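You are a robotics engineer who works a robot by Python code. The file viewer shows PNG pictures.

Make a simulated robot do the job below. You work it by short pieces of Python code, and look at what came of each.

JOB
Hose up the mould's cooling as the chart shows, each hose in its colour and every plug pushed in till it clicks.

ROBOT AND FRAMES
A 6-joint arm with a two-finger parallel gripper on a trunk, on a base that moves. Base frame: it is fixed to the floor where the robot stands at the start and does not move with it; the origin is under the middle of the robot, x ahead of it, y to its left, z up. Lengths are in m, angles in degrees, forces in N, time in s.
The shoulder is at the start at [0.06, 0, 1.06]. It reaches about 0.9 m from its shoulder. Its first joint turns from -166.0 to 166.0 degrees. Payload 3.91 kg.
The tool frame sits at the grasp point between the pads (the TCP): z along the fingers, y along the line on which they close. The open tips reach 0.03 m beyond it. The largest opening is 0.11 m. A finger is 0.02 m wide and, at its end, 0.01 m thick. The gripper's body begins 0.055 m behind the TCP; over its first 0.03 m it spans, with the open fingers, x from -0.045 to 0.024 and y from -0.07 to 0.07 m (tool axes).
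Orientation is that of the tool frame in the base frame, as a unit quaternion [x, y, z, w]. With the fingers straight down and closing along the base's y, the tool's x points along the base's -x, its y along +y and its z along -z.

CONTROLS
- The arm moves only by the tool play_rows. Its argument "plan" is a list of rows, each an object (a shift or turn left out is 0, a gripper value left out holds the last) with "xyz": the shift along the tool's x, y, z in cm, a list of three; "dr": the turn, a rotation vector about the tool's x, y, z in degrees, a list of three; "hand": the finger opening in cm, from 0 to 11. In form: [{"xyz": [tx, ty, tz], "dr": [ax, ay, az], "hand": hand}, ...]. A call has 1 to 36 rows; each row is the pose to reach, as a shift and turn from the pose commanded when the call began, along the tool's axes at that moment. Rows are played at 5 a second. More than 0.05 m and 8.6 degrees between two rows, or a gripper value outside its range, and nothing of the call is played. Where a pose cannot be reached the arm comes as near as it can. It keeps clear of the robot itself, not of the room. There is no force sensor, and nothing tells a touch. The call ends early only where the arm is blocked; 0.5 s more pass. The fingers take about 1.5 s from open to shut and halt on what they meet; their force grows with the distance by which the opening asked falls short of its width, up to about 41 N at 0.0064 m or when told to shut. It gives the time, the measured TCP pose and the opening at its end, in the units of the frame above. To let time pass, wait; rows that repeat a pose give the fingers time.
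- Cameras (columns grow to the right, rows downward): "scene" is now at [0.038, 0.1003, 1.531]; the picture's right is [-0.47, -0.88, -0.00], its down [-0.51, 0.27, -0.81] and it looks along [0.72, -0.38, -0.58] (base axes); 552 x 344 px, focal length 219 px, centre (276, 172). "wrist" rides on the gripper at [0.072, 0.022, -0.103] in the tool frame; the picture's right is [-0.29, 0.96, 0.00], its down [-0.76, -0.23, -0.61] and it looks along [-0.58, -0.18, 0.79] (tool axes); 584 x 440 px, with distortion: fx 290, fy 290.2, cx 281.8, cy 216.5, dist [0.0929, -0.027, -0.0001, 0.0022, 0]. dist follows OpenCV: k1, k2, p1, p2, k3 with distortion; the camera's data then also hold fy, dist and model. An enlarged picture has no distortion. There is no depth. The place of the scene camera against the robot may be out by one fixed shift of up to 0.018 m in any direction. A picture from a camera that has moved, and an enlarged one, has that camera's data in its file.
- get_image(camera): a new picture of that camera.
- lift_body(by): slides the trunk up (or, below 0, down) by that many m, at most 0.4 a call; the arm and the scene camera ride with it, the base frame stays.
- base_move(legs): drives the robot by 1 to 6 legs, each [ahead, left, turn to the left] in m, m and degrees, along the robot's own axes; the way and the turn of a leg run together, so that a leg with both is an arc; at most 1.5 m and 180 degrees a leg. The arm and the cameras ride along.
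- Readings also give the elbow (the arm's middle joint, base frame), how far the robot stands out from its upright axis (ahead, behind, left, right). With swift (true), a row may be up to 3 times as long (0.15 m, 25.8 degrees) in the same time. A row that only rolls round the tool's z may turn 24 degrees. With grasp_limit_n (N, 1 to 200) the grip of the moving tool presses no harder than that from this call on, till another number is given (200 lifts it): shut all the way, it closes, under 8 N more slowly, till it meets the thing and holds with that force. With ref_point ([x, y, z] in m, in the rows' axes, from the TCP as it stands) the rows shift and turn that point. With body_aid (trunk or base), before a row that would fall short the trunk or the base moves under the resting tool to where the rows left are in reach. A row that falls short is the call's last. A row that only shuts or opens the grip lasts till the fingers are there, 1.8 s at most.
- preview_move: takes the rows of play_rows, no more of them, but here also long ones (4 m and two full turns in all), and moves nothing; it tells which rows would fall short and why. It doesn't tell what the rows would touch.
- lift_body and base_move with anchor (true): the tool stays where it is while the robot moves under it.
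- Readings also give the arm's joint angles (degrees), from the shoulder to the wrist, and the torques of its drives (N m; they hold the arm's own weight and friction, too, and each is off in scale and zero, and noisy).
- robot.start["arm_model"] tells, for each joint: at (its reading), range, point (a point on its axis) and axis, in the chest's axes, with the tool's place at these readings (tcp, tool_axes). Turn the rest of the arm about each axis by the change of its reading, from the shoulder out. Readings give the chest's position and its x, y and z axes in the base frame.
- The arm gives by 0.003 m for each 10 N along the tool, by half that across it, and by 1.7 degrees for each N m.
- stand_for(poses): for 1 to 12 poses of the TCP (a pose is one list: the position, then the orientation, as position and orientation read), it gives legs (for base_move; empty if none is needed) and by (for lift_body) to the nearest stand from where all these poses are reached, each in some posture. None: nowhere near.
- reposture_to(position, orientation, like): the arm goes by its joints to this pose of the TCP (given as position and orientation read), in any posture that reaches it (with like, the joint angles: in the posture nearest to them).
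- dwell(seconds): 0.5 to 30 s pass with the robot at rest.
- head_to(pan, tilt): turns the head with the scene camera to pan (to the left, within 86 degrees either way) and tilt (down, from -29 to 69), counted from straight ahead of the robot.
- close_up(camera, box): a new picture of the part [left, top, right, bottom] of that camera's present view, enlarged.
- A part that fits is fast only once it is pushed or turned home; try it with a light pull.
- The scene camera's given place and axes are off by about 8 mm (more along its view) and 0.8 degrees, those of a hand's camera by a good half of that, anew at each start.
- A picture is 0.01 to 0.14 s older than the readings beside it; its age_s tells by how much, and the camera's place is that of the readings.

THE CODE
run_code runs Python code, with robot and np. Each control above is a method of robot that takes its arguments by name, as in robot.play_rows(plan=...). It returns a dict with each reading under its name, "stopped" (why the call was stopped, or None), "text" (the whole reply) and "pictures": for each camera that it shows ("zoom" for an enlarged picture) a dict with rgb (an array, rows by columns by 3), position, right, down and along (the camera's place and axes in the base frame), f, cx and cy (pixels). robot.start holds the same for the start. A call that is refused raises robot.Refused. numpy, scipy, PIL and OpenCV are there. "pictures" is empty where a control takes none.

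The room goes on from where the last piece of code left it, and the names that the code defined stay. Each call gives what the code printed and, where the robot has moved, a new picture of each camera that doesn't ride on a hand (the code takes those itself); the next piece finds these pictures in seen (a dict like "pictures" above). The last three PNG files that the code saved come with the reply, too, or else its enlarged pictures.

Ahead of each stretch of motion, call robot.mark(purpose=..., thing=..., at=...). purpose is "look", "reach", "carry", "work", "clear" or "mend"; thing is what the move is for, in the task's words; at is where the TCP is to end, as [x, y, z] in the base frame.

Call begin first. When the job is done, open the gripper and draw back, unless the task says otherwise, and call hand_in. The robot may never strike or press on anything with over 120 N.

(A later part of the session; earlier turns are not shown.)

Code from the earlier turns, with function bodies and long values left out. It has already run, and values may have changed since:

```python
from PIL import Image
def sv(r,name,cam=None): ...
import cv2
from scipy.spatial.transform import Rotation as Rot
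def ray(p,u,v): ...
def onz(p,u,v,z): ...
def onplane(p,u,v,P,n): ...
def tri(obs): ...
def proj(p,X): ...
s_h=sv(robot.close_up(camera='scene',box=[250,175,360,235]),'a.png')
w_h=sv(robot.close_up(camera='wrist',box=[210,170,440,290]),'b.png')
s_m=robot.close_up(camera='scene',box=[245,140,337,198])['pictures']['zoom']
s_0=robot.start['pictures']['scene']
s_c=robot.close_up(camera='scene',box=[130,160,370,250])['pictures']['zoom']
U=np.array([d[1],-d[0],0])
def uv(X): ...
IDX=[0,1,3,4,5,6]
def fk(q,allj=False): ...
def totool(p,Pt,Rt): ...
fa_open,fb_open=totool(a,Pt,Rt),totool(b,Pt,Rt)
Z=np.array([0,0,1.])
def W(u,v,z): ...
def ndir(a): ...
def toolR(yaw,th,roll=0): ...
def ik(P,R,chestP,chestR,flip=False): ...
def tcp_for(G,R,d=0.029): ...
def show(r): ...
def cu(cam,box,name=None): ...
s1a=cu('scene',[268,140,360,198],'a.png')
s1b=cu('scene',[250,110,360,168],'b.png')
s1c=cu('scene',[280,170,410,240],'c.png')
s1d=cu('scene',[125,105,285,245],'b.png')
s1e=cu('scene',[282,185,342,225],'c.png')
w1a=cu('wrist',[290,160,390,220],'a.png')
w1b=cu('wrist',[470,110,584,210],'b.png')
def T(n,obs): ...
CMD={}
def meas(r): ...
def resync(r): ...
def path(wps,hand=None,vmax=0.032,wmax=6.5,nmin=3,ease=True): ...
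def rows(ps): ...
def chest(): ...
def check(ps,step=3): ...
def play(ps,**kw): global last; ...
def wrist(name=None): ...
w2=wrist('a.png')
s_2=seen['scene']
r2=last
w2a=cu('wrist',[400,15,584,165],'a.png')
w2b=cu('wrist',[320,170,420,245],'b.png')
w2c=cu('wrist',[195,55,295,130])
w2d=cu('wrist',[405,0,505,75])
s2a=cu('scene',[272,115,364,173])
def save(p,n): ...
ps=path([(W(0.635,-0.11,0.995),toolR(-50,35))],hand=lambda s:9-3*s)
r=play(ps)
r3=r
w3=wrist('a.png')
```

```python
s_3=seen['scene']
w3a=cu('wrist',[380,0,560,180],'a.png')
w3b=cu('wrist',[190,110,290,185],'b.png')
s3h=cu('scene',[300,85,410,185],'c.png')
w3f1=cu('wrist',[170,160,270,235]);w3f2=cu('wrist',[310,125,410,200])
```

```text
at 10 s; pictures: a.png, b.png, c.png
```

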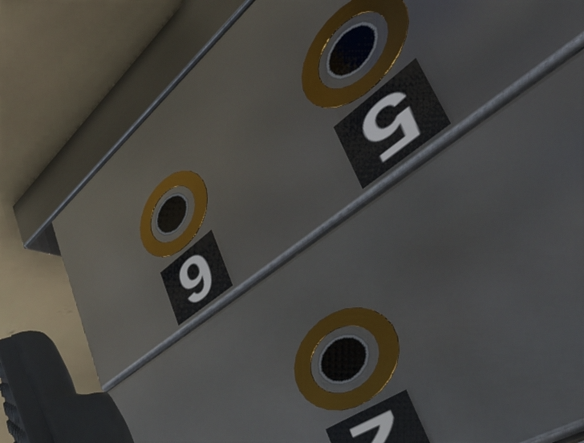

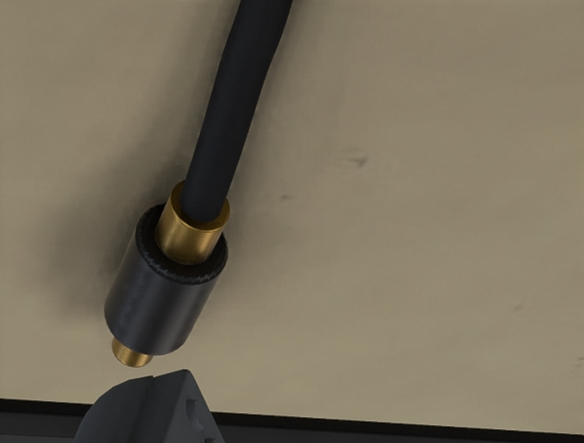

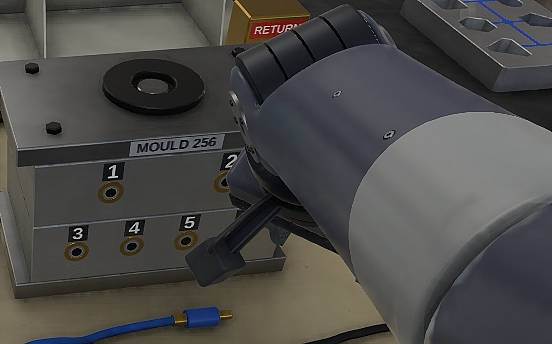

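```python
save(w3f1,'a.png');save(w3f2,'b.png')
```

```text
at 10 s; pictures: a.png, b.png
```

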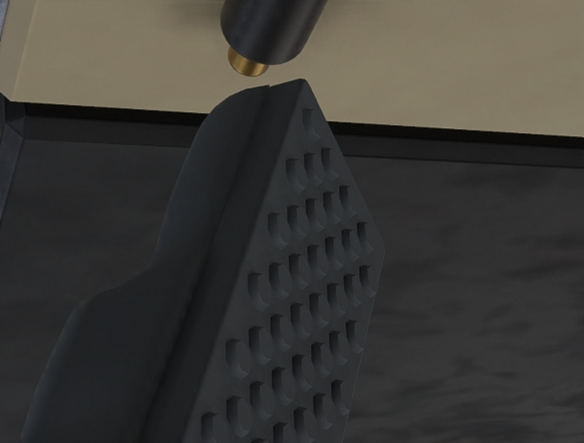

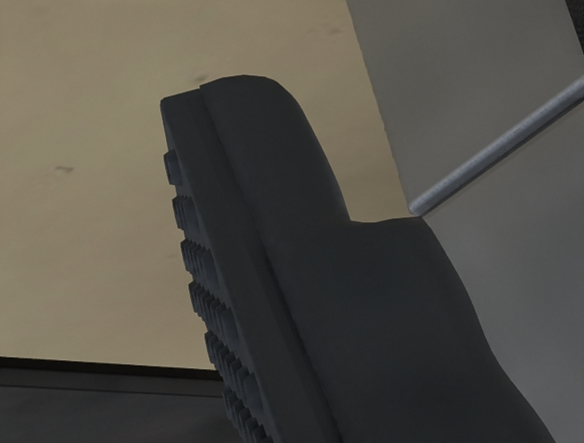

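```python
from scipy.optimize import least_squares
from scipy.ndimage import map_coordinates,gaussian_filter
def hole(p,u,v,rmax=40):
    g=gaussian_filter(p['rgb'].astype(float).mean(2),0.7);c=np.array([u,v],float)
    for it in range(2):
        pts=[]
        for a in np.linspace(0,2*np.pi,72,endpoint=False):
            rr=np.arange(0,rmax,0.25);d=np.array([np.cos(a),np.sin(a)])
            xs=c[0]+rr*d[0];ys=c[1]+rr*d[1]
            s=map_coordinates(g,[ys,xs],order=1,mode='nearest');b=np.median(s[:12])
            k=np.argmax(s>b+28)
            if k>4:pts.append([xs[k],ys[k]])
        pts=np.array(pts,np.float32);e=cv2.fitEllipse(pts)
        for j in range(3):
            (cx,cy),(A_,B_),an=e;t=np.radians(an);q=(pts-[cx,cy])@np.array([[np.cos(t),-np.sin(t)],[np.sin(t),np.cos(t)]])
            res=np.abs(np.hypot(q[:,0]/(A_/2),q[:,1]/(B_/2))-1);ok=res<max(0.03,2.5*np.median(res));e=cv2.fitEllipse(pts[ok])
        c=np.array(e[0])
    return c,e[1]
OBS=[] # (cam, view, pic, name, u, v, sigma_px)
def add(cam,view,p,name,u,v,sig=1.5,refine=False):
    if refine:
        c,ax=hole(p,u,v,refine if refine>1 else 40);print(view,name,(u,v),c.round(1),np.round(ax,1));u,v=c;sig=0.7
    OBS.append((cam,view,p,name,u,v,sig))
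for n,a in dict(p2=(278,347),p4=(466,97),p5=(288,173),p6=(129,239)).items(): add('w','w2',w2a,n,*a,refine=1)
for n,a in dict(FLOW=(265,220),RET=(316,400)).items(): add('w','w2',w2b,n,*a,refine=1)
for n,a in dict(p2=(344,359),p5=(351,49),p6=(172,214)).items(): add('w','w3',w3a,n,*a,refine=1)
add('w','w1',w1b,'p3',327,377,refine=1)
for vw,p,d in [('s0',s_m,dict(p1=(179,199),p2=(321,187),p3=(146,271),p4=(214,264),p5=(282,258),p6=(349,252),RET=(417,21))),('s1',s1a,dict(p1=(210,213),p2=(382,193),p3=(160,290),p4=(242,281),p5=(324,271),p6=(405,262))),('s2',s2a,dict(p1=(210,154),p2=(410,135),p3=(151,256),p4=(246,246),p5=(339,237),p6=(431,228)))]:
    for n,a in d.items(): add('s',vw,p,n,*a,refine=14)
add('s','s1',s1b,'RET',480,133)
add('w','w1',w1a,'spot',297,249,2);add('w','w2',w2c,'spot',455,205,3);add('w','w3',w3b,'spot',359,161,3)
add('w','w1',w1a,'spot2',251,239,2);add('w','w2',w2c,'spot2',368,202,2);add('w','w3',w3b,'spot2',285,197,2)
add('w','w1',w1a,'ARfer',266,201,2);add('w','w2',w2c,'ARfer',353,146,3);add('w','w3',w3b,'ARfer',202,203,3);add('s','s1',s1c,'ARfer',437,176);add('w','w0',w_h,'ARfer',139,219);add('s','s0',s_h,'ARfer',463,148)
add('w','w1',w1b,'ALfer',264,146,2);add('s','s1',s1e,'ALfer',192,266);add('w','w0',w_h,'ALfer',479,233);add('s','s0',s_h,'ALfer',122,181)
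add('w','w2',w2d,'BRtip',133,77,3);add('s','s1',s1e,'BRtip',463,168,2);add('w','w0',w_h,'BRtip',331,255);add('s','s0',s_h,'BRtip',257,141);add('s','s2',s3h,'BRtip',232,314)
P3,R3=meas(r3)
FING=[(fa_open,-0.0551,1,(352,82)),(fa_open,-0.0551,-1,(389,145)),(fb_open,0.0551,1,(220,54)),(fb_open,0.0551,-1,(225,127)),(totool(w3f1,P3,R3),-0.02985,1,(303,77)),(totool(w3f1,P3,R3),-0.02985,-1,(386,250)),(totool(w3f2,P3,R3),0.02985,1,(159,97))]
def corr(p,dl,dw=None):
    M=np.c_[p['right'],p['down'],p['along']];u_,_,vt=np.linalg.svd(M);M=u_@vt
    q=dict(p);q['position']=p['position']+M@dl[:3];M=M@Rot.from_rotvec(dl[3:6]).as_matrix()
    if dw is not None: q['position']=q['position']+dw[:3];M=Rot.from_rotvec(dw[3:6]).as_matrix()@M
    q['right'],q['down'],q['along']=M.T;return q
PTS={};CAL={'w':np.zeros(6),'s':np.zeros(6)}
def BA(verbose=True):
    names=sorted({o[3] for o in OBS if sum(x[3]==o[3] for x in OBS)>1});views=sorted({o[1] for o in OBS})
    obs=[o for o in OBS if o[3] in names]
    x0=np.r_[CAL['w'],CAL['s'],np.zeros(3),0.01,0.03,0.001,np.zeros(6*len(views)),np.concatenate([PTS[n] if n in PTS else tri([(o[2],o[4],o[5]) for o in obs if o[3]==n])[0] for n in names])]
    def f(x,det=False):
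        dv=x[18:18+6*len(views)].reshape(-1,6);X=x[18+6*len(views):].reshape(-1,3);r=[]
        for cam,vw,p,n,u,v,s in obs:
            d=dv[views.index(vw)].copy()
            if cam=='s':d[:3]+=x[12:15]
            r.append((proj(corr(p,x[:6] if cam=='w' else x[6:12],d),X[names.index(n)])-[u,v])/s)
        for p,y,sx,uv_ in FING:
            r.append((proj(corr(p,x[:6]),[sx*x[15],y+np.sign(y)*x[17],x[16]])-uv_)/3)
        if det:return r
        sg=np.array([[0.0015]*3+[0.002]*3 if vw in('w0','s0') else [0.0005]*3+[0.0012]*3 for vw in views])
        r+=[x[:3]/0.004,x[3:6]/0.007,x[6:9]/0.008,x[9:12]/0.012,x[12:15]/0.01,(x[15:18]-[0.01,0.03,0.0005])/[0.001,0.0007,0.001],(dv/sg).ravel()]
        return np.concatenate(r)
    s=least_squares(f,x0,x_scale=0.001,loss='soft_l1',f_scale=2);x=s.x
    C=np.linalg.inv(s.jac.T@s.jac);sd=np.sqrt(np.diag(C))
    CAL['w'],CAL['s'],CAL['sh'],CAL['f']=x[:6],x[6:12],x[12:15],x[15:18]
    CAL['dv']=dict(zip(views,x[18:18+6*len(views)].reshape(-1,6)))
    X=x[18+6*len(views):].reshape(-1,3);SD=sd[18+6*len(views):].reshape(-1,3)
    for n,a,b in zip(names,X,SD):
        PTS[n]=a
        if verbose:print(n,uv(a),(b*1000).round(1))
    print('cost',s.cost,'w',x[:3]*1000,np.degrees(x[3:6]),'sd',sd[:3]*1000,np.degrees(sd[3:6]));print('s',x[6:9]*1000,np.degrees(x[9:12]),x[12:15]*1000,'finger',x[15:18])
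    rr=f(x,True)
    print('big',[(o[1],o[3],e.round(1)) for o,e in zip(obs,rr) if np.abs(e).max()>2.5],'fing',np.round(rr[len(obs):],1).tolist())
def cw(p): return corr(p,CAL['w'])
def cs(p): return corr(p,CAL['s'],np.r_[CAL['sh'],0,0,0])
BA()
```

```text
w2 p2 (278, 347) [277.  346.1] [24.1 34.4]
w2 p4 (466, 97) [465.6  96.3] [22.3 38.6]
w2 p5 (288, 173) [286.8 172. ] [21.2 33.4]
w2 p6 (129, 239) [129.  238.7] [20.2 29.6]
w2 FLOW (265, 220) [265.1 220. ] [26.4 30.2]
w2 RET (316, 400) [316.1 401.2] [29.  31.3]
w3 p2 (344, 359) [343.1 358.9] [38.5 48.1]
w3 p5 (351, 49) [351.5  49.9] [32.6 58. ]
w3 p6 (172, 214) [171.4 213.7] [24.6 39.2]
w1 p3 (327, 377) [326.9 376.1] [14.  29.4]
s0 p1 (179, 199) [178.7 198.8] [ 9.9 12.6]
s0 p2 (321, 187) [319.9 186.8] [ 9.8 12.9]
s0 p3 (146, 271) [144.7 270.9] [ 9.2 12.5]
s0 p4 (214, 264) [213.5 264.6] [ 9.5 12.3]
s0 p5 (282, 258) [281.4 258.4] [ 9.2 12.2]
s0 p6 (349, 252) [348.6 252.3] [ 9.3 12.4]
s0 RET (417, 21) [416.5  20.6] [ 9.1 11.1]
s1 p1 (210, 213) [209.1 212.7] [10.9 16.5]
s1 p2 (382, 193) [382.  193.6] [10.7 16.8]
s1 p3 (160, 290) [159.1 290.6] [ 9.8 15.4]
s1 p4 (242, 281) [241.9 281. ] [ 9.7 15.7]
s1 p5 (324, 271) [323.6 271.6] [ 9.6 15.6]
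s1 p6 (405, 262) [404.2 262.3] [ 9.4 15.8]
s2 p1 (210, 154) [209.9 154.2] [14.2 19.1]
s2 p2 (410, 135) [409.3 135.6] [13.4 19.6]
s2 p3 (151, 256) [150.9 256.3] [12.8 17.8]
s2 p4 (246, 246) [245.9 246.7] [12.4 18. ]
s2 p5 (339, 237) [339.3 237.3] [12.1 18.1]
s2 p6 (431, 228) [431.4 228. ] [12.  18.3]
ALfer [0.6575 0.0384 0.8621] [1.6 1.8 1.9]
ARfer [ 0.6622 -0.2608  0.8589] [0.8 1.3 1.2]
BRtip [ 0.6905 -0.0859  0.8609] [1.3 1.6 1.6]
RET [ 0.9844 -0.2163  0.9694] [3.7 2.7 1.9]
p1 [0.7472 0.0252 0.9683] [2.2 2.1 2.1]
p2 [ 0.7486 -0.0786  0.9683] [1.  1.5 1. ]
p3 [0.7467 0.0512 0.9048] [1.7 1.7 1.6]
p4 [ 0.7477 -0.0008  0.9044] [1.3 1.7 1.3]
p5 [ 0.7484 -0.0527  0.9044] [1.1 1.6 1.1]
p6 [ 0.749  -0.1046  0.9044] [1.  1.5 1. ]
spot [ 0.6917 -0.2534  0.8505] [0.9 1.3 1.3]
spot2 [ 0.6819 -0.2682  0.8502] [0.8 1.2 1.2]
cost 28.368917284480307 w [ 1.8286  1.3636 -5.0061] [-0.1405 -0.026  -0.3687] sd [0.4281 0.7085 1.8261] [0.1476 0.1296 0.1642]
s [-2.3359  4.6998  0.1707] [-0.2131 -0.4339 -0.1453] [-0.6514  4.4804 -7.9674] finger [0.01   0.03   0.0011]
big [] fing [[-4.2, 0.3], [-3.4, 1.0], [-4.1, 0.1], [-3.5, 0.2], [0.9, 0.0], [0.7, -0.3], [1.5, -0.3]]
at 10 s; pictures: none, as the robot has not moved
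```

```python
for p,r_ in((w2,r2),(w3,r3),(w3f1,r3)):
    q=totool(p,*meas(r_));print(q['position'],q['right'],q['along'])
print(fa_open['position'],fa_open['right'],fa_open['along'],fa_open['f'],fa_open['cx'],fb_open['f'],fb_open['cx'])
for p,y,sx,(u,v) in FING: print(y,onplane(p,u,v,[0,0,.03],Z),onplane(cw(p),u,v,[0,0,.03],Z))
rr=robot.get_image(camera='wrist');print([k for k in rr]);print(rr['text'])
d=PTS['p3']-PTS['p6'];print(np.degrees(np.arctan2(-d[0],d[1])))
d=PTS['ALfer']-PTS['ARfer'];print(np.degrees(np.arctan2(-d[0],d[1])))
```

```text
[ 0.0729  0.022  -0.1025] [-0.2897  0.9572 -0.002 ] [-0.5821 -0.1746  0.7941]
[ 0.0729  0.0199 -0.1029] [-0.2917  0.9566  0.0012] [-0.582  -0.1785  0.7934]
[ 0.0729  0.0199 -0.1029] [-0.2917  0.9566  0.0012] [-0.582  -0.1785  0.7934]
[ 0.0722  0.0226 -0.1025] [-0.2909  0.9568  0.0001] [-0.5812 -0.1768  0.7943] 684.1 590.7 595.7 0.8
-0.0551 [ 0.0109 -0.0522  0.03  ] [ 0.0093 -0.0532  0.03  ]
-0.0551 [-0.0075 -0.0524  0.03  ] [-0.0098 -0.0533  0.03  ]
0.0551 [0.0101 0.0558 0.03  ] [0.0092 0.059  0.03  ]
0.0551 [-0.009   0.0556  0.03  ] [-0.0106  0.0588  0.03  ]
-0.02985 [ 0.0115 -0.0312  0.03  ] [ 0.01   -0.0312  0.03  ]
-0.02985 [-0.0078 -0.0313  0.03  ] [-0.01   -0.0312  0.03  ]
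0.02985 [0.011  0.0283 0.03  ] [0.01   0.0306 0.03  ]
['stopped', 'text', 'taken', 'pictures']
taken
-19.459078068431594
-19.412282360937514
at 10 s; pictures: none, as the robot has not moved
```

```python
a=np.radians(-19.45);U=np.array([np.cos(a),np.sin(a),0]);V=np.array([-np.sin(a),np.cos(a),0])
CM=dict(position=np.array([0.0723,0.022,-0.1027]),right=np.array([-0.2909,0.9568,0.0]),down=np.array([-0.76,-0.231,-0.6075]),along=np.array([-0.5812,-0.1768,0.7943]))
def intool(p): q=dict(p);q.update(CM);return q
def tcp_of(p):
    M=np.c_[p['right'],p['down'],p['along']];Mt=np.c_[CM['right'],CM['down'],CM['along']]
    R=Rot.from_matrix(M@np.linalg.inv(Mt)).as_matrix();return p['position']-R@CM['position'],R
FING=[(intool(p),y,sx,uv_) for p,y,sx,uv_ in FING]
BA()
P_,R_=tcp_of(w3);print('pic tcp - cmd',1000*uv(P_-CMD['P']))
```

```text
ALfer [0.6565 0.027  0.8621] [1.6 1.5 1.9]
ARfer [ 0.6571 -0.272   0.8585] [0.8 1.2 1.2]
BRtip [ 0.6879 -0.0977  0.8605] [1.3 1.4 1.6]
RET [ 0.9794 -0.2319  0.9685] [3.7 2.6 1.9]
p1 [0.7461 0.0123 0.9681] [2.1 1.9 2.1]
p2 [ 0.7461 -0.0914  0.9679] [1.  1.3 1. ]
p3 [0.7458 0.0384 0.9048] [1.7 1.5 1.6]
p4 [ 0.7462 -0.0136  0.9042] [1.3 1.5 1.3]
p5 [ 0.7463 -0.0654  0.904 ] [1.1 1.4 1.1]
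p6 [ 0.7461 -0.1173  0.904 ] [1.  1.3 1. ]
spot [ 0.6867 -0.265   0.8501] [0.9 1.3 1.3]
spot2 [ 0.6768 -0.2797  0.8498] [0.8 1.2 1.2]
cost 7.49746547326843 w [-0.6534  1.8643 -4.1374] [-0.0138  0.0971 -0.3837] sd [0.3973 0.6784 1.4977] [0.1441 0.1269 0.1613]
s [-1.0255  4.7137  0.7634] [-0.347  -0.5471 -0.1373] [-1.519   2.6444 -6.921 ] finger [0.0099 0.03   0.0008]
big [] fing [[-0.3, -0.3], [0.2, 0.4], [-0.2, -0.4], [-0.1, -0.4], [0.2, 0.1], [-0.1, 0.0], [0.0, 0.1]]
pic tcp - cmd [-2.8431  0.7065 -0.3093]
at 10 s; pictures: none, as the robot has not moved
```

```python
ZT=0.850;TH=35;DG=0.0283
G=W(0.688,-0.071,ZT+0.0088);Rg=toolR(-79,TH,4);Pg=tcp_for(G,Rg,DG)
robot.mark(purpose='reach',thing='blue hose, right plug',at=Pg.tolist())
ps=path([(Pg-0.045*Rg[:,2],Rg)],hand=lambda s:6-2.9*s,vmax=0.025,wmax=5.5)
check(ps);r=play(ps)
w4=wrist('a.png');w4a=cu('wrist',[200,20,400,170],'b.png');s4=cu('scene',[250,90,380,200],'c.png')
P_,R_=tcp_of(w4);print('pic tcp - cmd',1000*uv(P_-CMD['P']))
```

```text
0 [ 0.635 -0.116  0.992] [ 10.   4.   0. 102. -29.  50.  55.]
3 [ 0.655 -0.075  0.957] [  0.  11.   0. 101. -38.  56.  83.]
6 [ 0.674 -0.034  0.922] [ -7.  20.   0.  97. -40.  62. 104.]
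7 [ 0.676 -0.031  0.919] [ -8.  20.   0.  96. -40.  63. 106.]
t 12.6 tcp [ 0.6774 -0.0313  0.9194] err mm [ 1.5 -0.8  0.7] deg [-0.19  0.11 -0.22] grip 0.0317 q [-7.8, 20.7, 0.0, 96.3, -39.8, 62.9, 105.9] tq [-0.02, -12.21, 0.17, -6.16, -0.59, 0.18, -0.11] chest z 0.9132
pic tcp - cmd [ 0.4551  0.1313 -1.7625]
at 13 s; pictures: scene, a.png, b.png, c.png
```

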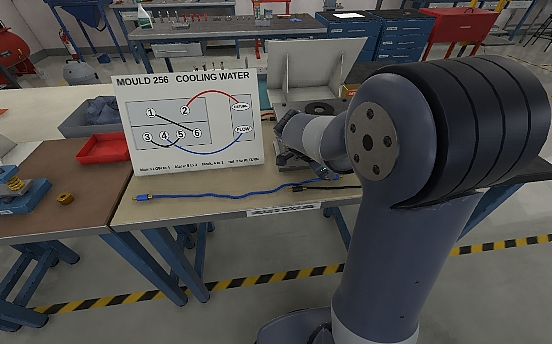

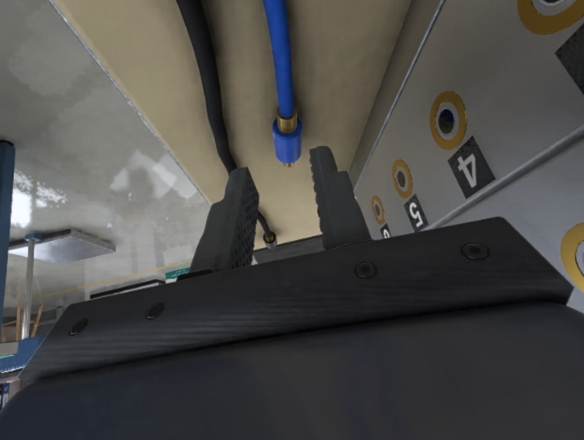

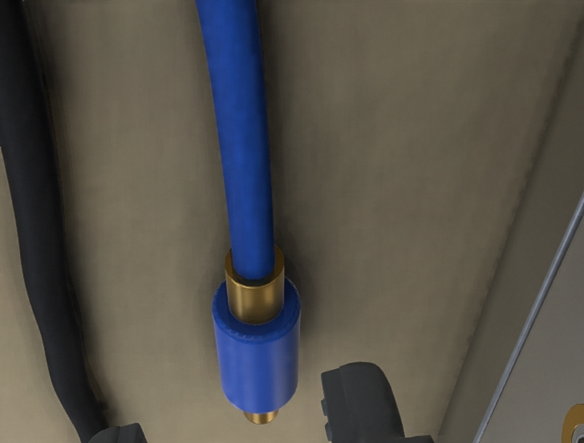

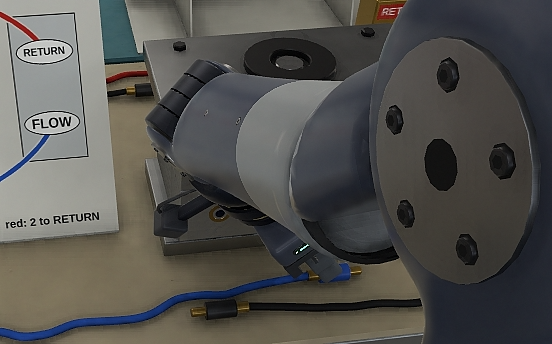

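```python
DIM=dict(Rs=0.00875,Ls=0.015,Rn=0.004,Ln=0.029,Rf=0.0055,Lf=0.027,bev=0.0008)
def projN(p,X):
    d=X-p['position'];z=d@p['along'];return np.c_[p['f']*(d@p['right'])/z+p['cx'],p['f']*(d@p['down'])/z+p['cy']]
def cyls(D): return [(-D['Lf'],-D['Ls'],D['Rf'],0.0002),(-D['Ls'],D['Ls'],D['Rs'],D['bev']),(D['Ls'],D['Ln'],D['Rn'],0.001)]
def contour(p,C,n,D,N=36):
    # returns 3D points, tangents, tags
    n=n/np.linalg.norm(n);c=p['position']-C;sc=c@n;e1=c-sc*n;rho=np.linalg.norm(e1);e1/=rho;e2=np.cross(n,e1)
    X=[];Tg=[];tag=[]
    for k,(s0,s1,r,b) in enumerate(cyls(D)):
        a0=np.arccos(min(1,r/rho))
        for sg in(-1,1):
            for s in np.linspace(s0+0.002,s1-0.002,10 if k==1 else 5):
                X.append(C+s*n+r*(np.cos(a0)*e1+sg*np.sin(a0)*e2));Tg.append(n);tag.append((k,'side',sg))
        for s,sg in((s0,-1),(s1,1)):
            if (k==0 and sg==1) or (k==2 and sg==-1): bb=0;facing=False
            else: bb=b;facing=(sc-s)*sg>0
            an=np.linspace(a0+0.1,2*np.pi-a0-0.1,14) if facing else np.linspace(-a0+0.1,a0-0.1,14)
            for a in an:
                X.append(C+(s-sg*bb*0.5)*n+(r-bb*0.3)*(np.cos(a)*e1+np.sin(a)*e2));Tg.append(-np.sin(a)*e1+np.cos(a)*e2);tag.append((k,'end',sg))
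            if k==0 and sg==-1 and facing:
                for a in np.linspace(-a0+0.1,a0-0.1,14):
                    X.append(C+s*n+r*(np.cos(a)*e1+np.sin(a)*e2));Tg.append(-np.sin(a)*e1+np.cos(a)*e2);tag.append((k,'end2',sg))
    return np.array(X),np.array(Tg),tag
def visible(p,X,C,n,D,boxes=()):
    n=n/np.linalg.norm(n);d=p['position']-X;d/=np.linalg.norm(d,axis=1)[:,None]
    t=np.arange(0.0006,0.09,0.0004);Y=X[:,None]+t[None,:,None]*d[:,None]
    s=(Y-C)@n;r=np.linalg.norm(Y-C-s[...,None]*n,axis=2);hit=np.zeros(len(X),bool)
    for s0,s1,R_,b in cyls(D)+[(-0.07,-D['Lf'],0.0048,0)]:
        hit|=((s>s0+b*.6+1e-4)&(s<s1-b*.6-1e-4)&(r<R_-2.5e-4)).any(1)
    for lo,hi in boxes: hit|=((Y>lo)&(Y<hi)).all(2).any(1)
    return ~hit
def edges(p,uvp,nrm,win):
    if '_g' not in p: p['_g']=gaussian_filter(np.log(p['rgb'].astype(float)+25),(1,1,0))
    t=np.arange(-win-1,win+1.01,0.5);xs=uvp[:,0,None]+t*nrm[:,0,None];ys=uvp[:,1,None]+t*nrm[:,1,None]
    S=np.stack([map_coordinates(p['_g'][...,c],[ys,xs],order=1,mode='nearest') for c in range(3)],-1)
    g=np.linalg.norm(S[:,4:]-S[:,:-4],axis=2);tt=t[2:-2];g=g*np.exp(-0.5*(tt/(1.2*win))**2);k=g.argmax(1)
    return tt[k],g.max(1)
def fitplug(p,mk,x0,prior=None,D=None,boxes=(),wins=(10,6,4,3),name=None,thr=0.06):
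    # mk(x)->(C,n,D)
    x=np.array(x0,float);H,Wd=p['rgb'].shape[:2]
    for win in wins:
        C,n,D=mk(x);X,Tg,tag=contour(p,C,n,D);a=projN(p,X);tg=projN(p,X+1e-4*Tg)-a;tg/=np.linalg.norm(tg,axis=1)[:,None];nr=np.c_[-tg[:,1],tg[:,0]]
        off,g=edges(p,a,nr,win);ok=visible(p,X,C,n,D,boxes)&(g>thr)&(a[:,0]>3)&(a[:,0]<Wd-3)&(a[:,1]>3)&(a[:,1]<H-3);E=a+off[:,None]*nr
        def f(x):
            Xn=contour(p,*mk(x))[0]
            r=((projN(p,Xn)-E)*nr).sum(1)[ok] if len(Xn)==len(E) else np.ones(ok.sum())*99
            return np.r_[r,prior(x)] if prior else r
        s=least_squares(f,x,x_scale=0.001,loss='cauchy',f_scale=1.0);x=s.x
    res=f(x)[:ok.sum()];sd=np.sqrt(np.diag(np.linalg.pinv(s.jac.T@s.jac)))
    if name:
        im=cv2.resize(p['rgb'],None,fx=2,fy=2,interpolation=cv2.INTER_CUBIC);im=np.clip(255*(im/255.)**0.7,0,255).astype(np.uint8)
        for q,o in zip(projN(p,contour(p,*mk(x))[0]),ok):
            cv2.circle(im,(int(round(q[0]*2+.5)),int(round(q[1]*2+.5))),2 if o else 1,(0,255,0) if o else (255,0,0),-1)
        Image.fromarray(im).save(name)
    print('fit n',ok.sum(),'med res',np.median(np.abs(res)).round(2),'sd',(sd*1000).round(2))
    return x
def mkdim(x):
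    D=dict(DIM);D.update(Rs=x[3],Ls=x[4],Rn=x[5],Ln=x[6],Rf=x[7],Lf=x[8]);return W(x[0],x[1],ZT+x[3]),ndir(-90+np.degrees(x[2])),D
pp=cw(w2c);c=uv(onz(pp,237,210,ZT+.009))
x=fitplug(pp,mkdim,[c[0],c[1],0,.009,.015,.004,.029,.0055,.027],name='a.png');print(x*1000)
pp=cw(w1a);c=uv(onz(pp,188,220,ZT+.009))
x=fitplug(pp,mkdim,[c[0],c[1],0,.009,.015,.004,.029,.0055,.027]);print(x*1000)
pp=cw(w4a);c=uv(onz(pp,257,343,ZT+.009))
x=fitplug(pp,mkdim,[c[0],c[1],0,.009,.015,.004,.029,.0055,.027],name='b.png');print(x*1000)
```

```text
fit n 108 med res 0.45 sd [0.05 0.06 2.35 0.05 0.05 0.08 0.12 0.06 0.08]
[ 657.4571 -298.9414   -6.2507    8.6848   15.0534    4.256    29.02      5.4727   27.0264]
fit n 124 med res 0.25 sd [0.11 0.06 6.05 0.08 0.06 0.12 0.15 0.25 0.12]
[ 656.6547 -299.8997  -11.2598    8.673    15.1012    4.3381   29.1456    4.1355   27.2511]
fit n 90 med res 0.35 sd [ 0.05  0.2   2.47  0.06  0.15  6.43 11.93  0.04  0.18]
[691.1135 -67.9367 -11.4725   8.8076  15.239    4.8669  22.5365   5.5978  27.2272]
at 13 s; pictures: a.png, b.png
```

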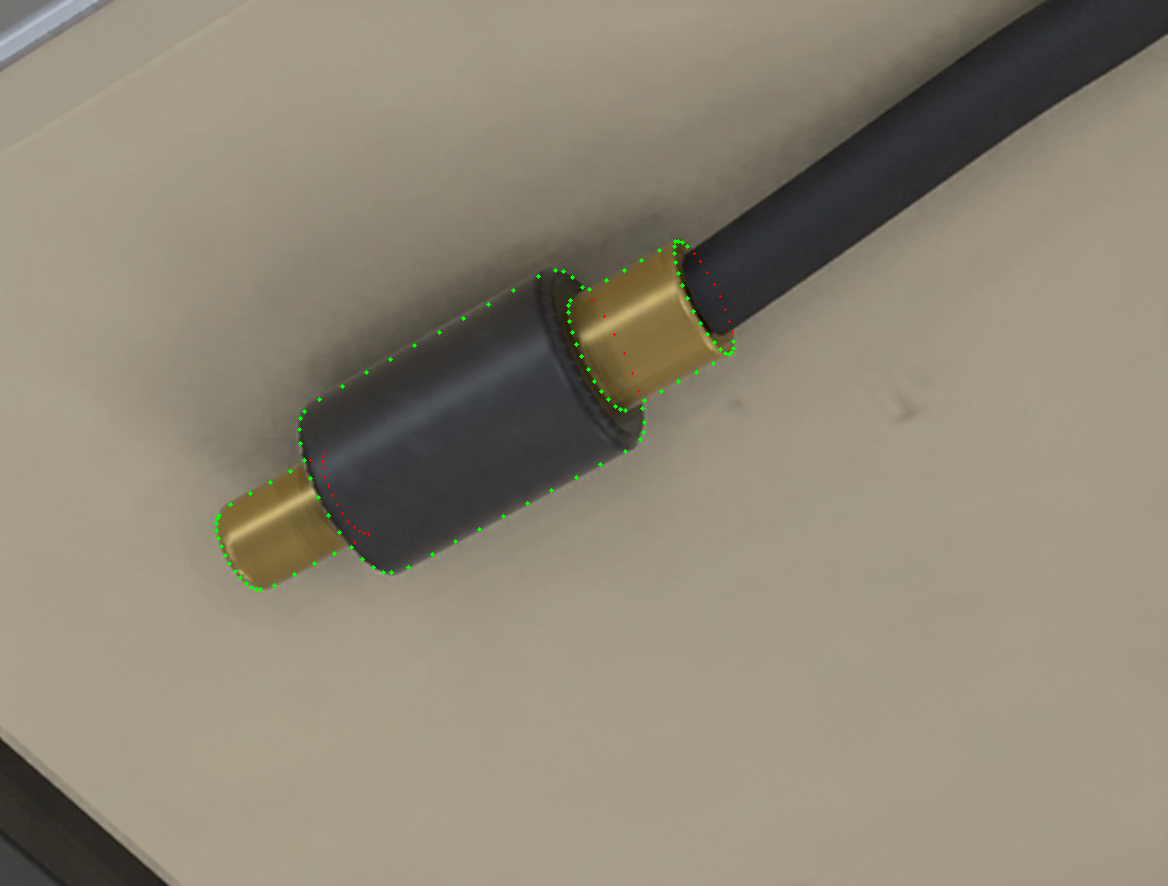

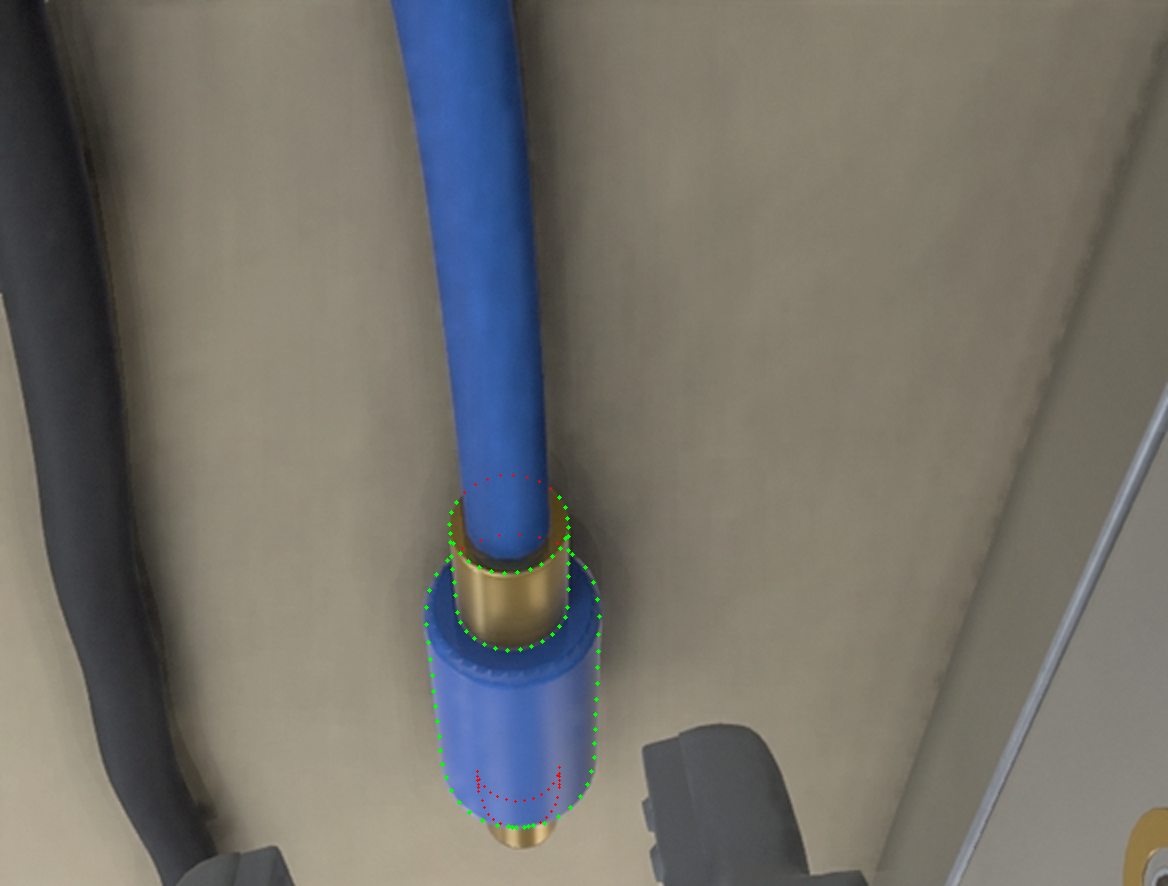

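```python
DIM.update(Rs=0.00865,Rn=0.00425,Rf=0.0055)
def atcmd(p):
    q=cw(intool(p));q.pop('_g',None)
    q['position']=CMD['P']+CMD['R']@q['position']
    for k in('right','down','along'):q[k]=CMD['R']@q[k]
    return q
def nd(yaw,pit): return np.cos(pit)*(np.cos(yaw)*U+np.sin(yaw)*V)+np.sin(pit)*Z
def mk5(x): return W(*x[:3]),nd(x[3],x[4]),DIM
pp=atcmd(w4a);c=uv(onz(pp,257,343,ZT+.011))
x=fitplug(pp,mk5,[*c,np.radians(-90),0],prior=lambda x:[x[4]/0.002],wins=(12,8,6,4,3),name='a.png');print(x[:3],np.degrees(x[3:]))
w4b=cu('wrist',[360,80,500,240],'b.png');w4c=cu('wrist',[484,0,584,75],'c.png')
```

```text
fit n 98 med res 0.43 sd [0.09 0.77 0.47 2.18 4.18]
[ 0.6905 -0.0652  0.8622] [-90.4836  -0.645 ]
at 13 s; pictures: a.png, b.png, c.png
```

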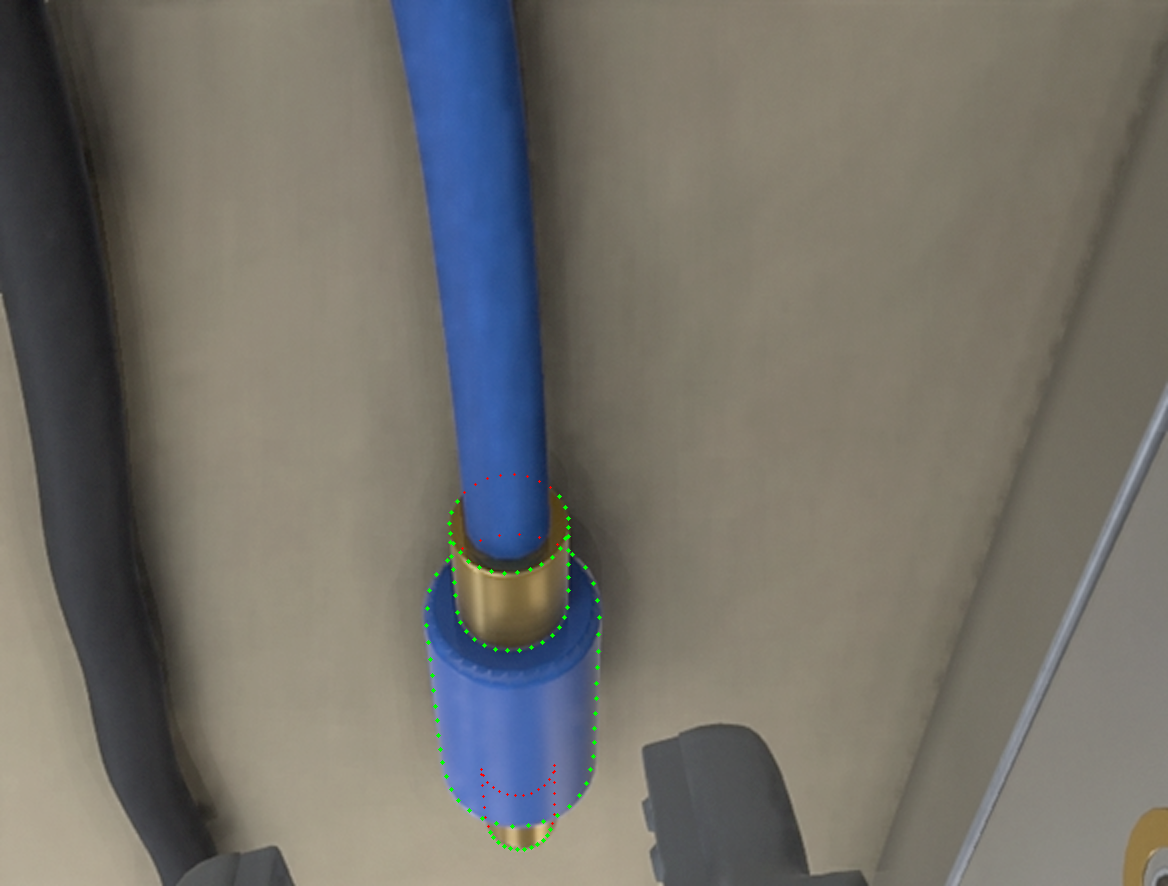

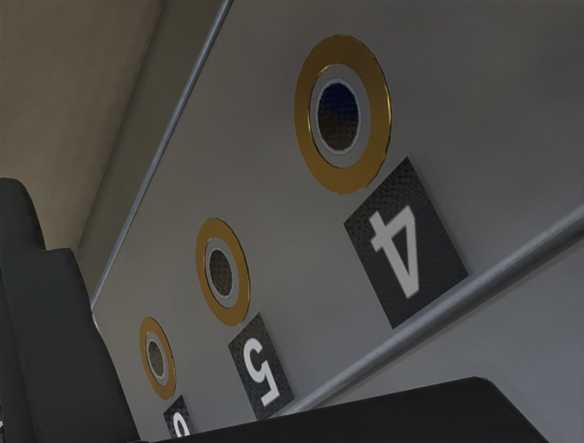

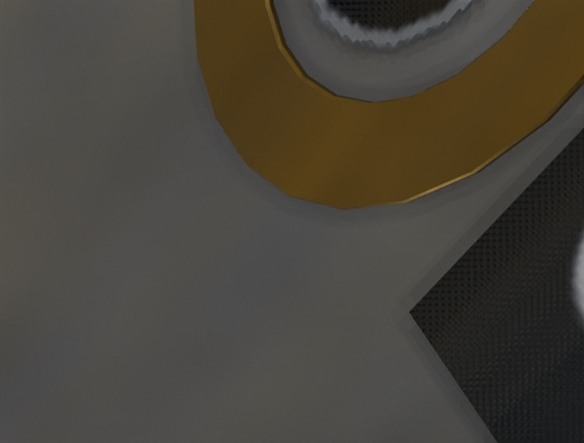

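```python
for n,a in dict(p4=(339,115),p5=(220,272),p6=(156,358)).items(): add('w','w4',w4b,n,*a,refine=45)
tipb=projN(pp,(W(*x[:3])+0.029*nd(x[3],x[4]))[None])[0];add('w','w4',w4a,'BRtip',*tipb,2)
BA();print({k:(v*1000).round(1) for k,v in CAL['dv'].items()})
pp=atcmd(w4a)
x=fitplug(pp,mk5,x,prior=lambda x:[x[4]/0.002],wins=(12,8,6,4,3));print(x[:3],np.degrees(x[3:]))
```

```text
w4 p4 (339, 115) [337.6 115.9] [40.2 67. ]
w4 p5 (220, 272) [220.4 272.1] [21.  46.9]
w4 p6 (156, 358) [155.6 358. ] [12.9 36.6]
ALfer [0.6582 0.0268 0.861 ] [1.3 1.3 1.6]
ARfer [ 0.658  -0.2727  0.8581] [0.7 1.  1.1]
BRtip [ 0.6903 -0.0981  0.8585] [0.6 1.1 0.9]
RET [ 0.9809 -0.233   0.9683] [3.3 2.2 1.7]
p1 [0.7477 0.012  0.9675] [1.9 1.7 2. ]
p2 [ 0.7473 -0.092   0.9675] [0.6 1.  0.8]
p3 [0.7476 0.0381 0.9039] [1.2 1.2 1.2]
p4 [ 0.7479 -0.0139  0.9034] [0.6 1.2 0.9]
p5 [ 0.7476 -0.0659  0.9034] [0.6 1.1 0.8]
p6 [ 0.7474 -0.1179  0.9034] [0.5 1.  0.8]
spot [ 0.6876 -0.2656  0.8497] [0.8 1.1 1.2]
spot2 [ 0.6776 -0.2804  0.8494] [0.7 1.  1.1]
cost 9.32081259243594 w [-0.5327  1.5678 -3.5266] [-0.089   0.0479 -0.3297] sd [0.355  0.6362 1.3288] [0.1339 0.1118 0.1362]
s [-1.3284  4.6152  0.0802] [-0.2595 -0.5058 -0.0676] [-1.4304  3.0763 -7.5372] finger [0.0098 0.03   0.0007]
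big [] fing [[-0.4, -0.2], [0.2, 0.5], [-0.1, -0.5], [0.1, -0.5], [0.2, 0.2], [-0.0, 0.0], [-0.1, 0.0]]
{'s0': array([-0.2,  0.3, -0.3,  0.1,  0.4,  0.1]), 's1': array([-0. , -0. , -0. ,  0. ,  0.1, -0. ]), 's2': array([ 0. ,  0. ,  0. , -0. , -0.2,  0.1]), 'w0': array([-0.2, -0.2, -0.3,  0.1,  0.4, -0.5]), 'w1': array([ 0.1,  0.1,  0. ,  0.2, -0.3,  0.4]), 'w2': array([-0.2, -0.2,  0. , -0.3,  0.4, -0.6]), 'w3': array([ 0.5,  0.2, -0. ,  0.1, -0.4,  0.6]), 'w4': array([-0.3, -0. , -0. , -0. ,  0.2, -0.3])}
fit n 98 med res 0.46 sd [0.09 0.78 0.48 2.21 4.38]
[ 0.6906 -0.066   0.8618] [-90.5603  -0.5094]
at 13 s; pictures: none, as the robot has not moved
```

```python
G=W(0.6905,-0.068,0.861);Pg=tcp_for(G,Rg,DG)
ps=path([(Pg,Rg)],hand=3.1,vmax=0.012)
r=play(ps+[(Pg,Rg,0)])
w5=wrist('a.png');w5a=cu('wrist',[220,80,360,215],'b.png')
P_,R_=tcp_of(w5);print('pic tcp - cmd',1000*uv(P_-CMD['P']))
```

```text
t 14.8 tcp [ 0.686  -0.0521  0.8829] err mm [ 0.2  0.2 -1.2] deg [-0.19  0.19  0.02] grip 0.0164 q [-4.6, 24.9, 0.0, 97.4, -42.2, 57.1, 107.5] tq [-0.68, -12.8, 0.5, -5.29, -0.57, 0.2, -0.02] chest z 0.9132
pic tcp - cmd [-0.1308  1.0521 -1.4234]
at 15 s; pictures: scene, a.png, b.png
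```

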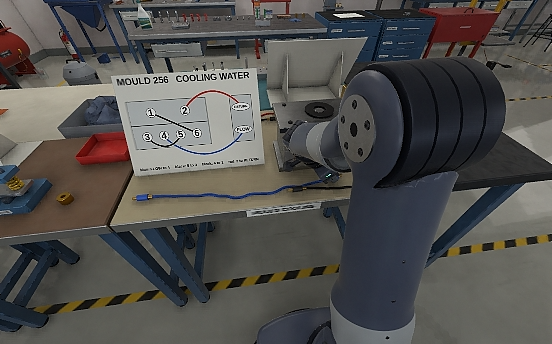

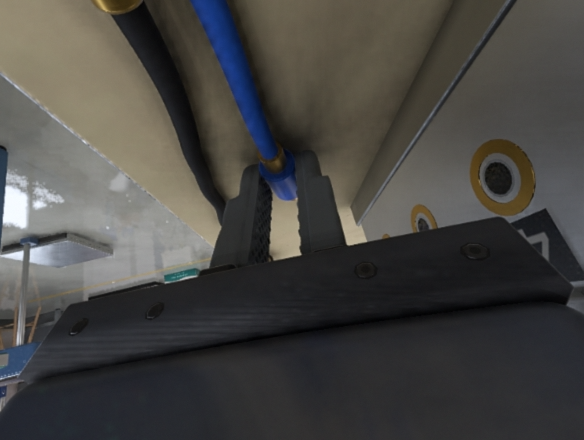

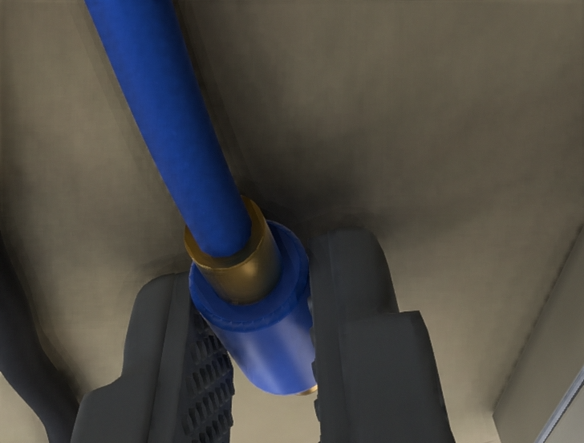

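```python
def mkh(x): return x[:3],np.array([-np.cos(x[3])*np.cos(x[4]),np.sin(x[4]),np.sin(x[3])*np.cos(x[4])]),DIM
FB=[(np.array([-.0105,0.0082,-.06]),np.array([.0105,.022,.0305])),(np.array([-.0105,-.022,-.06]),np.array([.0105,-.0082,.0305]))]
def inhand(p,x0=None,name=None,wins=(14,8,6,4,3),th=None):
    q=cw(intool(p));q.pop('_g',None)
    if x0 is None: x0=[0.001,0,0.028,np.radians(th or TH),0]
    x=fitplug(q,mkh,x0,prior=lambda x:[x[1]/0.0005,x[4]/0.01],boxes=FB,wins=wins,name=name)
    print('in hand mm',(x[:3]*1000).round(2),'angles',np.degrees(x[3:]).round(2));return x
xh=inhand(w5a,name='a.png')
RETp=PTS['RET'];o=[o for o in OBS if o[3]=='FLOW'][0]
FLOWp=onplane(cw(o[2]),o[4],o[5],RETp,U);print(uv(FLOWp),uv(RETp))
pp=cw(w2b)
for n,a in dict(l=(138,131),r=(329,68),base1=(64,140),base2=(333,48)).items(): print(n,uv(onplane(pp,*a,RETp,U)),uv(onz(pp,*a,ZT+0.005)))
pp=cs(s1b)
for n,a in dict(BL=(115,179),BR=(464,148),FR=(542,272),FL=(147,316)).items(): print(n,uv(onz(pp,*a,1.028)))
pp=cs(s2a)
for n,a in dict(FLtop=(49,80),FLbot=(51,108),baseFL=(45,312),baseFLb=(46,335),baseFR=(513,264)).items(): print(n,uv(onplane(pp,*a,W(.735,0,0),U)))
```

```text
fit n 76 med res 0.53 sd [0.31 0.12 0.54 2.91 2.93]
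in hand mm [ 1.41  0.33 25.93] angles [35.37 -0.91]
[ 0.9809 -0.2322  0.9047] [ 0.9809 -0.233   0.9683]
l [ 0.9809 -0.265   0.8583] [ 0.9871 -0.2661  0.855 ]
r [ 0.9809 -0.1992  0.8595] [ 0.9894 -0.1997  0.855 ]
base1 [ 0.9809 -0.2908  0.852 ] [ 0.9753 -0.2896  0.855 ]
base2 [ 0.9809 -0.1961  0.8529] [ 0.9769 -0.1959  0.855 ]
BL [0.8841 0.0953 1.028 ]
BR [ 0.8816 -0.1684  1.028 ]
FR [ 0.7385 -0.1674  1.028 ]
FL [0.7372 0.0957 1.028 ]
FLtop [0.735  0.0959 1.0276]
FLbot [0.735  0.0948 1.0123]
baseFL [0.735  0.0971 0.8833]
baseFLb [0.735  0.0964 0.8661]
baseFR [ 0.735  -0.1653  0.8815]
at 15 s; pictures: a.png
```

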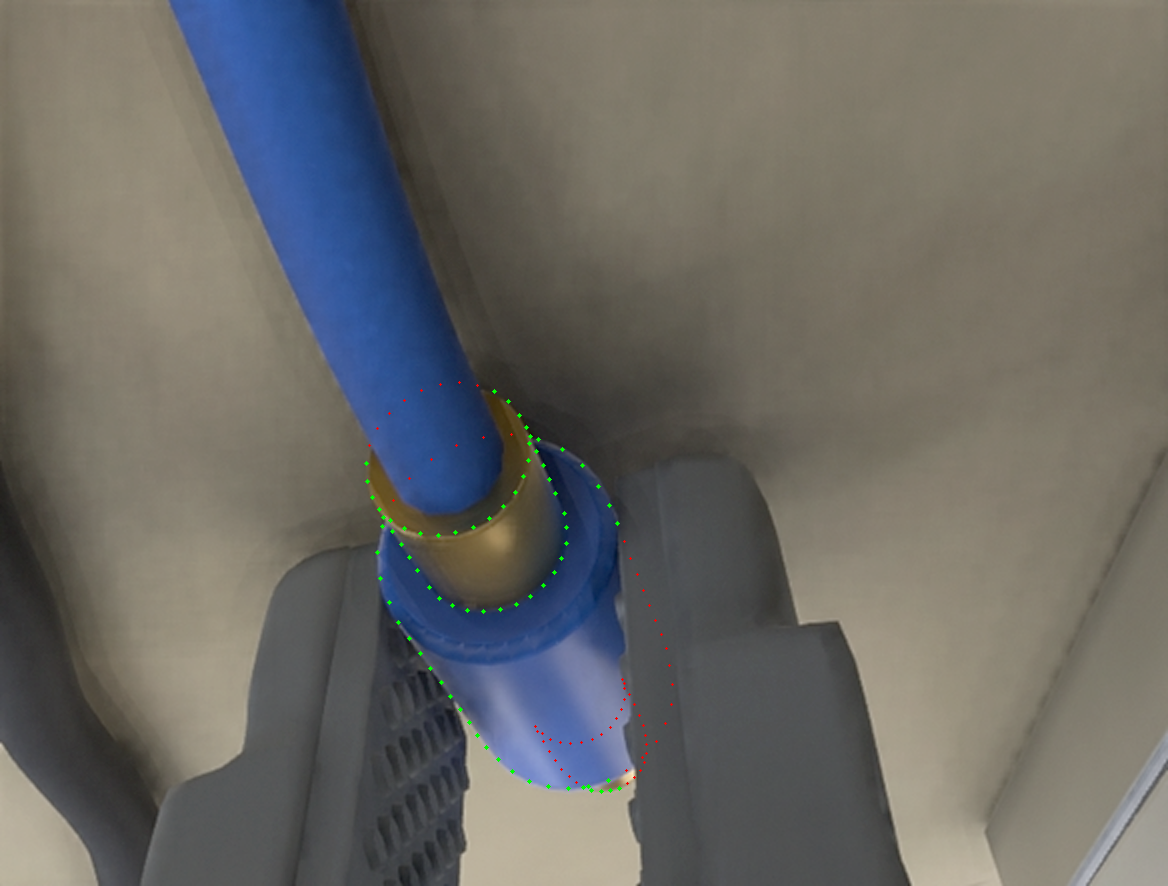

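```python
s_a=None
def Tc(n,obs):
    X,e=tri([(cs(p),u,v) for p,u,v in obs]);print(n,uv(X),e);return X
Tc('chartTL',[(s1d,102,41),(s_2,110.5,75.5),(s_0,146,127)]);Tc('chartTR',[(s1d,409,15),(s_2,256.5,69),(s_0,241,124)])
Tc('chartBL',[(s1d,147,243),(s_2,134,176.5),(s_c,51,156)]);Tc('chartBR',[(s1d,426,212),(s_2,264,166),(s_c,270,138)])
BOX={'table':([0.605,-0.37,0.80],[1.15,0.56,0.850]),'mould':([0.747,-0.157,0.85],[0.873,0.084,1.02]),'top':([0.735,-0.169,1.011],[0.885,0.097,1.035]),'ring':([0.77,-0.075,1.02],[0.85,0.005,1.042]),'base':([0.735,-0.169,0.85],[0.885,0.097,0.883]),'manif':([0.981,-0.266,0.85],[1.04,-0.199,1.012]),'chart':([0.80,0.13,0.85],[0.93,0.56,1.13])}
def boxpts(lo,hi,n=4): return np.array(np.meshgrid(*[np.linspace(a,b,n) for a,b in zip(lo,hi)])).reshape(3,-1).T
def spheres(P,R,cP,cR,w=0.017):
    S={}
    S['finger']=(np.r_[boxpts([-.01,-w/2-.01,.012],[.01,w/2+.01,.03],3),boxpts([-.01,-w/2-.018,-.055],[.01,w/2+.018,.012])]@R.T+P,0)
    S['body']=(boxpts([-.045,-.055,-.115],[.024,.055,-.055],6)@R.T+P,0)
    S['cam']=(np.array([[.079,.024,-.112]])@R.T+P,0.032)
    S['wrist']=(np.array([[0,0,-.13],[0,0,-.16]])@R.T+P,0.046)
    S['wj']=(np.array([[0,0,-.205]])@R.T+P,0.062)
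    q=ik(P,R,cP,cR)
    if q is None: return S,None
    T_,j=fk(q,True);j=j@cR.T+cP
    d=(j[4]-j[3]);d/=np.linalg.norm(d)
    S['fore']=(np.linspace(j[4]-0.30*d,j[4],10),0.054);S['elbow']=(j[2:3],0.08);S['upper']=(np.linspace(j[1],j[2],8),0.065)
    return S,q
def clear(ps,step=2,cPR=None,w=0.017):
    cP,cR=cPR or chest()
    for i,(P,R,h) in enumerate(ps):
        if i%step and i!=len(ps)-1: continue
        S,q=spheres(P,R,cP,cR,w);out=[]
        for k,(X,r) in S.items():
            X=X@np.c_[U,V,Z]
            for b,(lo,hi) in BOX.items():
                d=np.linalg.norm(np.maximum(0,np.maximum(np.array(lo)-X,X-np.array(hi))),axis=1).min()-r
                if d<0.025: out.append((round(d*1000),k,b))
        print(i,uv(P).round(3),None if q is None else q.round(0)[IDX],sorted(out)[:4])
def pose_for(xh,Cw,yaw=0,pit=0,roll=0):
    # TCP pose that puts the held plug's centre at Cw, nose along yaw/pitch
    c,n,_=mkh(xh);yv=np.array([0,1.,0]);yv=yv-n*(yv@n);yv/=np.linalg.norm(yv);A=np.c_[n,yv,np.cross(n,yv)]
    nw=nd(np.radians(yaw),np.radians(pit));yw=Rot.from_rotvec(nw*np.radians(roll)).apply(ndir(yaw+90));B=np.c_[nw,yw,np.cross(nw,yw)]
    R=B@A.T;return Cw-R@c,R
wps=[pose_for(xh,W(.688,-.10,.905),-79,0,4),pose_for(xh,W(.695,-.25,.945),-62,0,6),pose_for(xh,W(.77,-.315,.95),-25,0,10),pose_for(xh,W(.86,-.275,.935),-4,0,10),pose_for(xh,FLOWp-0.075*U+0.003*Z-0.008*V,0,0,10)]
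ps=path(wps);clear(ps)
fin=[pose_for(xh,FLOWp-s*U,0,0,10)+(0,) for s in(0.05,0.03,0.015)];clear(fin,1)
cP,cR=chest();clear(fin,1,(cP+0.05*Z,cR))
```

```text
chartTL [0.9001 0.5267 1.1399] [0.0037, 0.0072, 0.0098]
chartTR [0.954  0.1351 1.1109] [0.001, 0.0027, 0.0032]
chartBL [0.7963 0.5587 0.8564] [0.0008, 0.0018, 0.0014]
chartBR [0.8176 0.1367 0.8269] [0.0012, 0.005, 0.0039]
0 [ 0.685 -0.056  0.891] [ -4.  24.  97. -42.  57. 106.] [(9, 'finger', 'table'), (10, 'body', 'top'), (12, 'body', 'mould'), (21, 'finger', 'base')]
2 [ 0.683 -0.091  0.929] [  1.  20.  95. -40.  58.  97.] [(4, 'body', 'top'), (14, 'body', 'mould')]
4 [ 0.684 -0.149  0.95 ] [ 10.  18.  94. -38.  53.  83.] [(3, 'body', 'top'), (15, 'body', 'mould')]
6 [ 0.685 -0.208  0.963] [ 20.  18.  91. -31.  46.  65.] [(12, 'body', 'top')]
8 [ 0.69  -0.258  0.968] [ 30.  20.  88. -14.  38.  35.] []
10 [ 0.711 -0.291  0.97 ] [36. 24. 82.  5. 38.  6.] []
12 [ 0.739 -0.31   0.971] [ 40.  30.  73.  19.  44. -16.] []
14 [ 0.771 -0.311  0.971] [ 40.  36.  64.  27.  52. -31.] []
16 [ 0.822 -0.29   0.962] [ 37.  43.  54.  30.  58. -38.] []
18 [ 0.872 -0.262  0.944] [ 33.  50.  45.  30.  61. -39.] []
20 [ 0.892 -0.245  0.929] [ 30.  53.  43.  30.  60. -39.] []
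0 [ 0.917 -0.237  0.926] [ 29.  56.  37.  28.  61. -35.] []
1 [ 0.937 -0.237  0.926] [ 28.  60.  30.  27.  64. -33.] [(18, 'finger', 'manif'), (20, 'fore', 'top')]
2 [ 0.952 -0.237  0.926] [ 27.  64.  23.  26.  67. -30.] [(3, 'finger', 'manif'), (9, 'fore', 'top'), (24, 'body', 'manif')]
0 [ 0.917 -0.237  0.926] [ 29.  58.  42.  30.  56. -39.] []
1 [ 0.937 -0.237  0.926] [ 28.  62.  35.  29.  58. -36.] [(18, 'finger', 'manif')]
2 [ 0.952 -0.237  0.926] [ 27.  65.  29.  28.  60. -34.] [(3, 'finger', 'manif'), (23, 'fore', 'top'), (24, 'body', 'manif')]
at 15 s; pictures: none, as the robot has not moved
```

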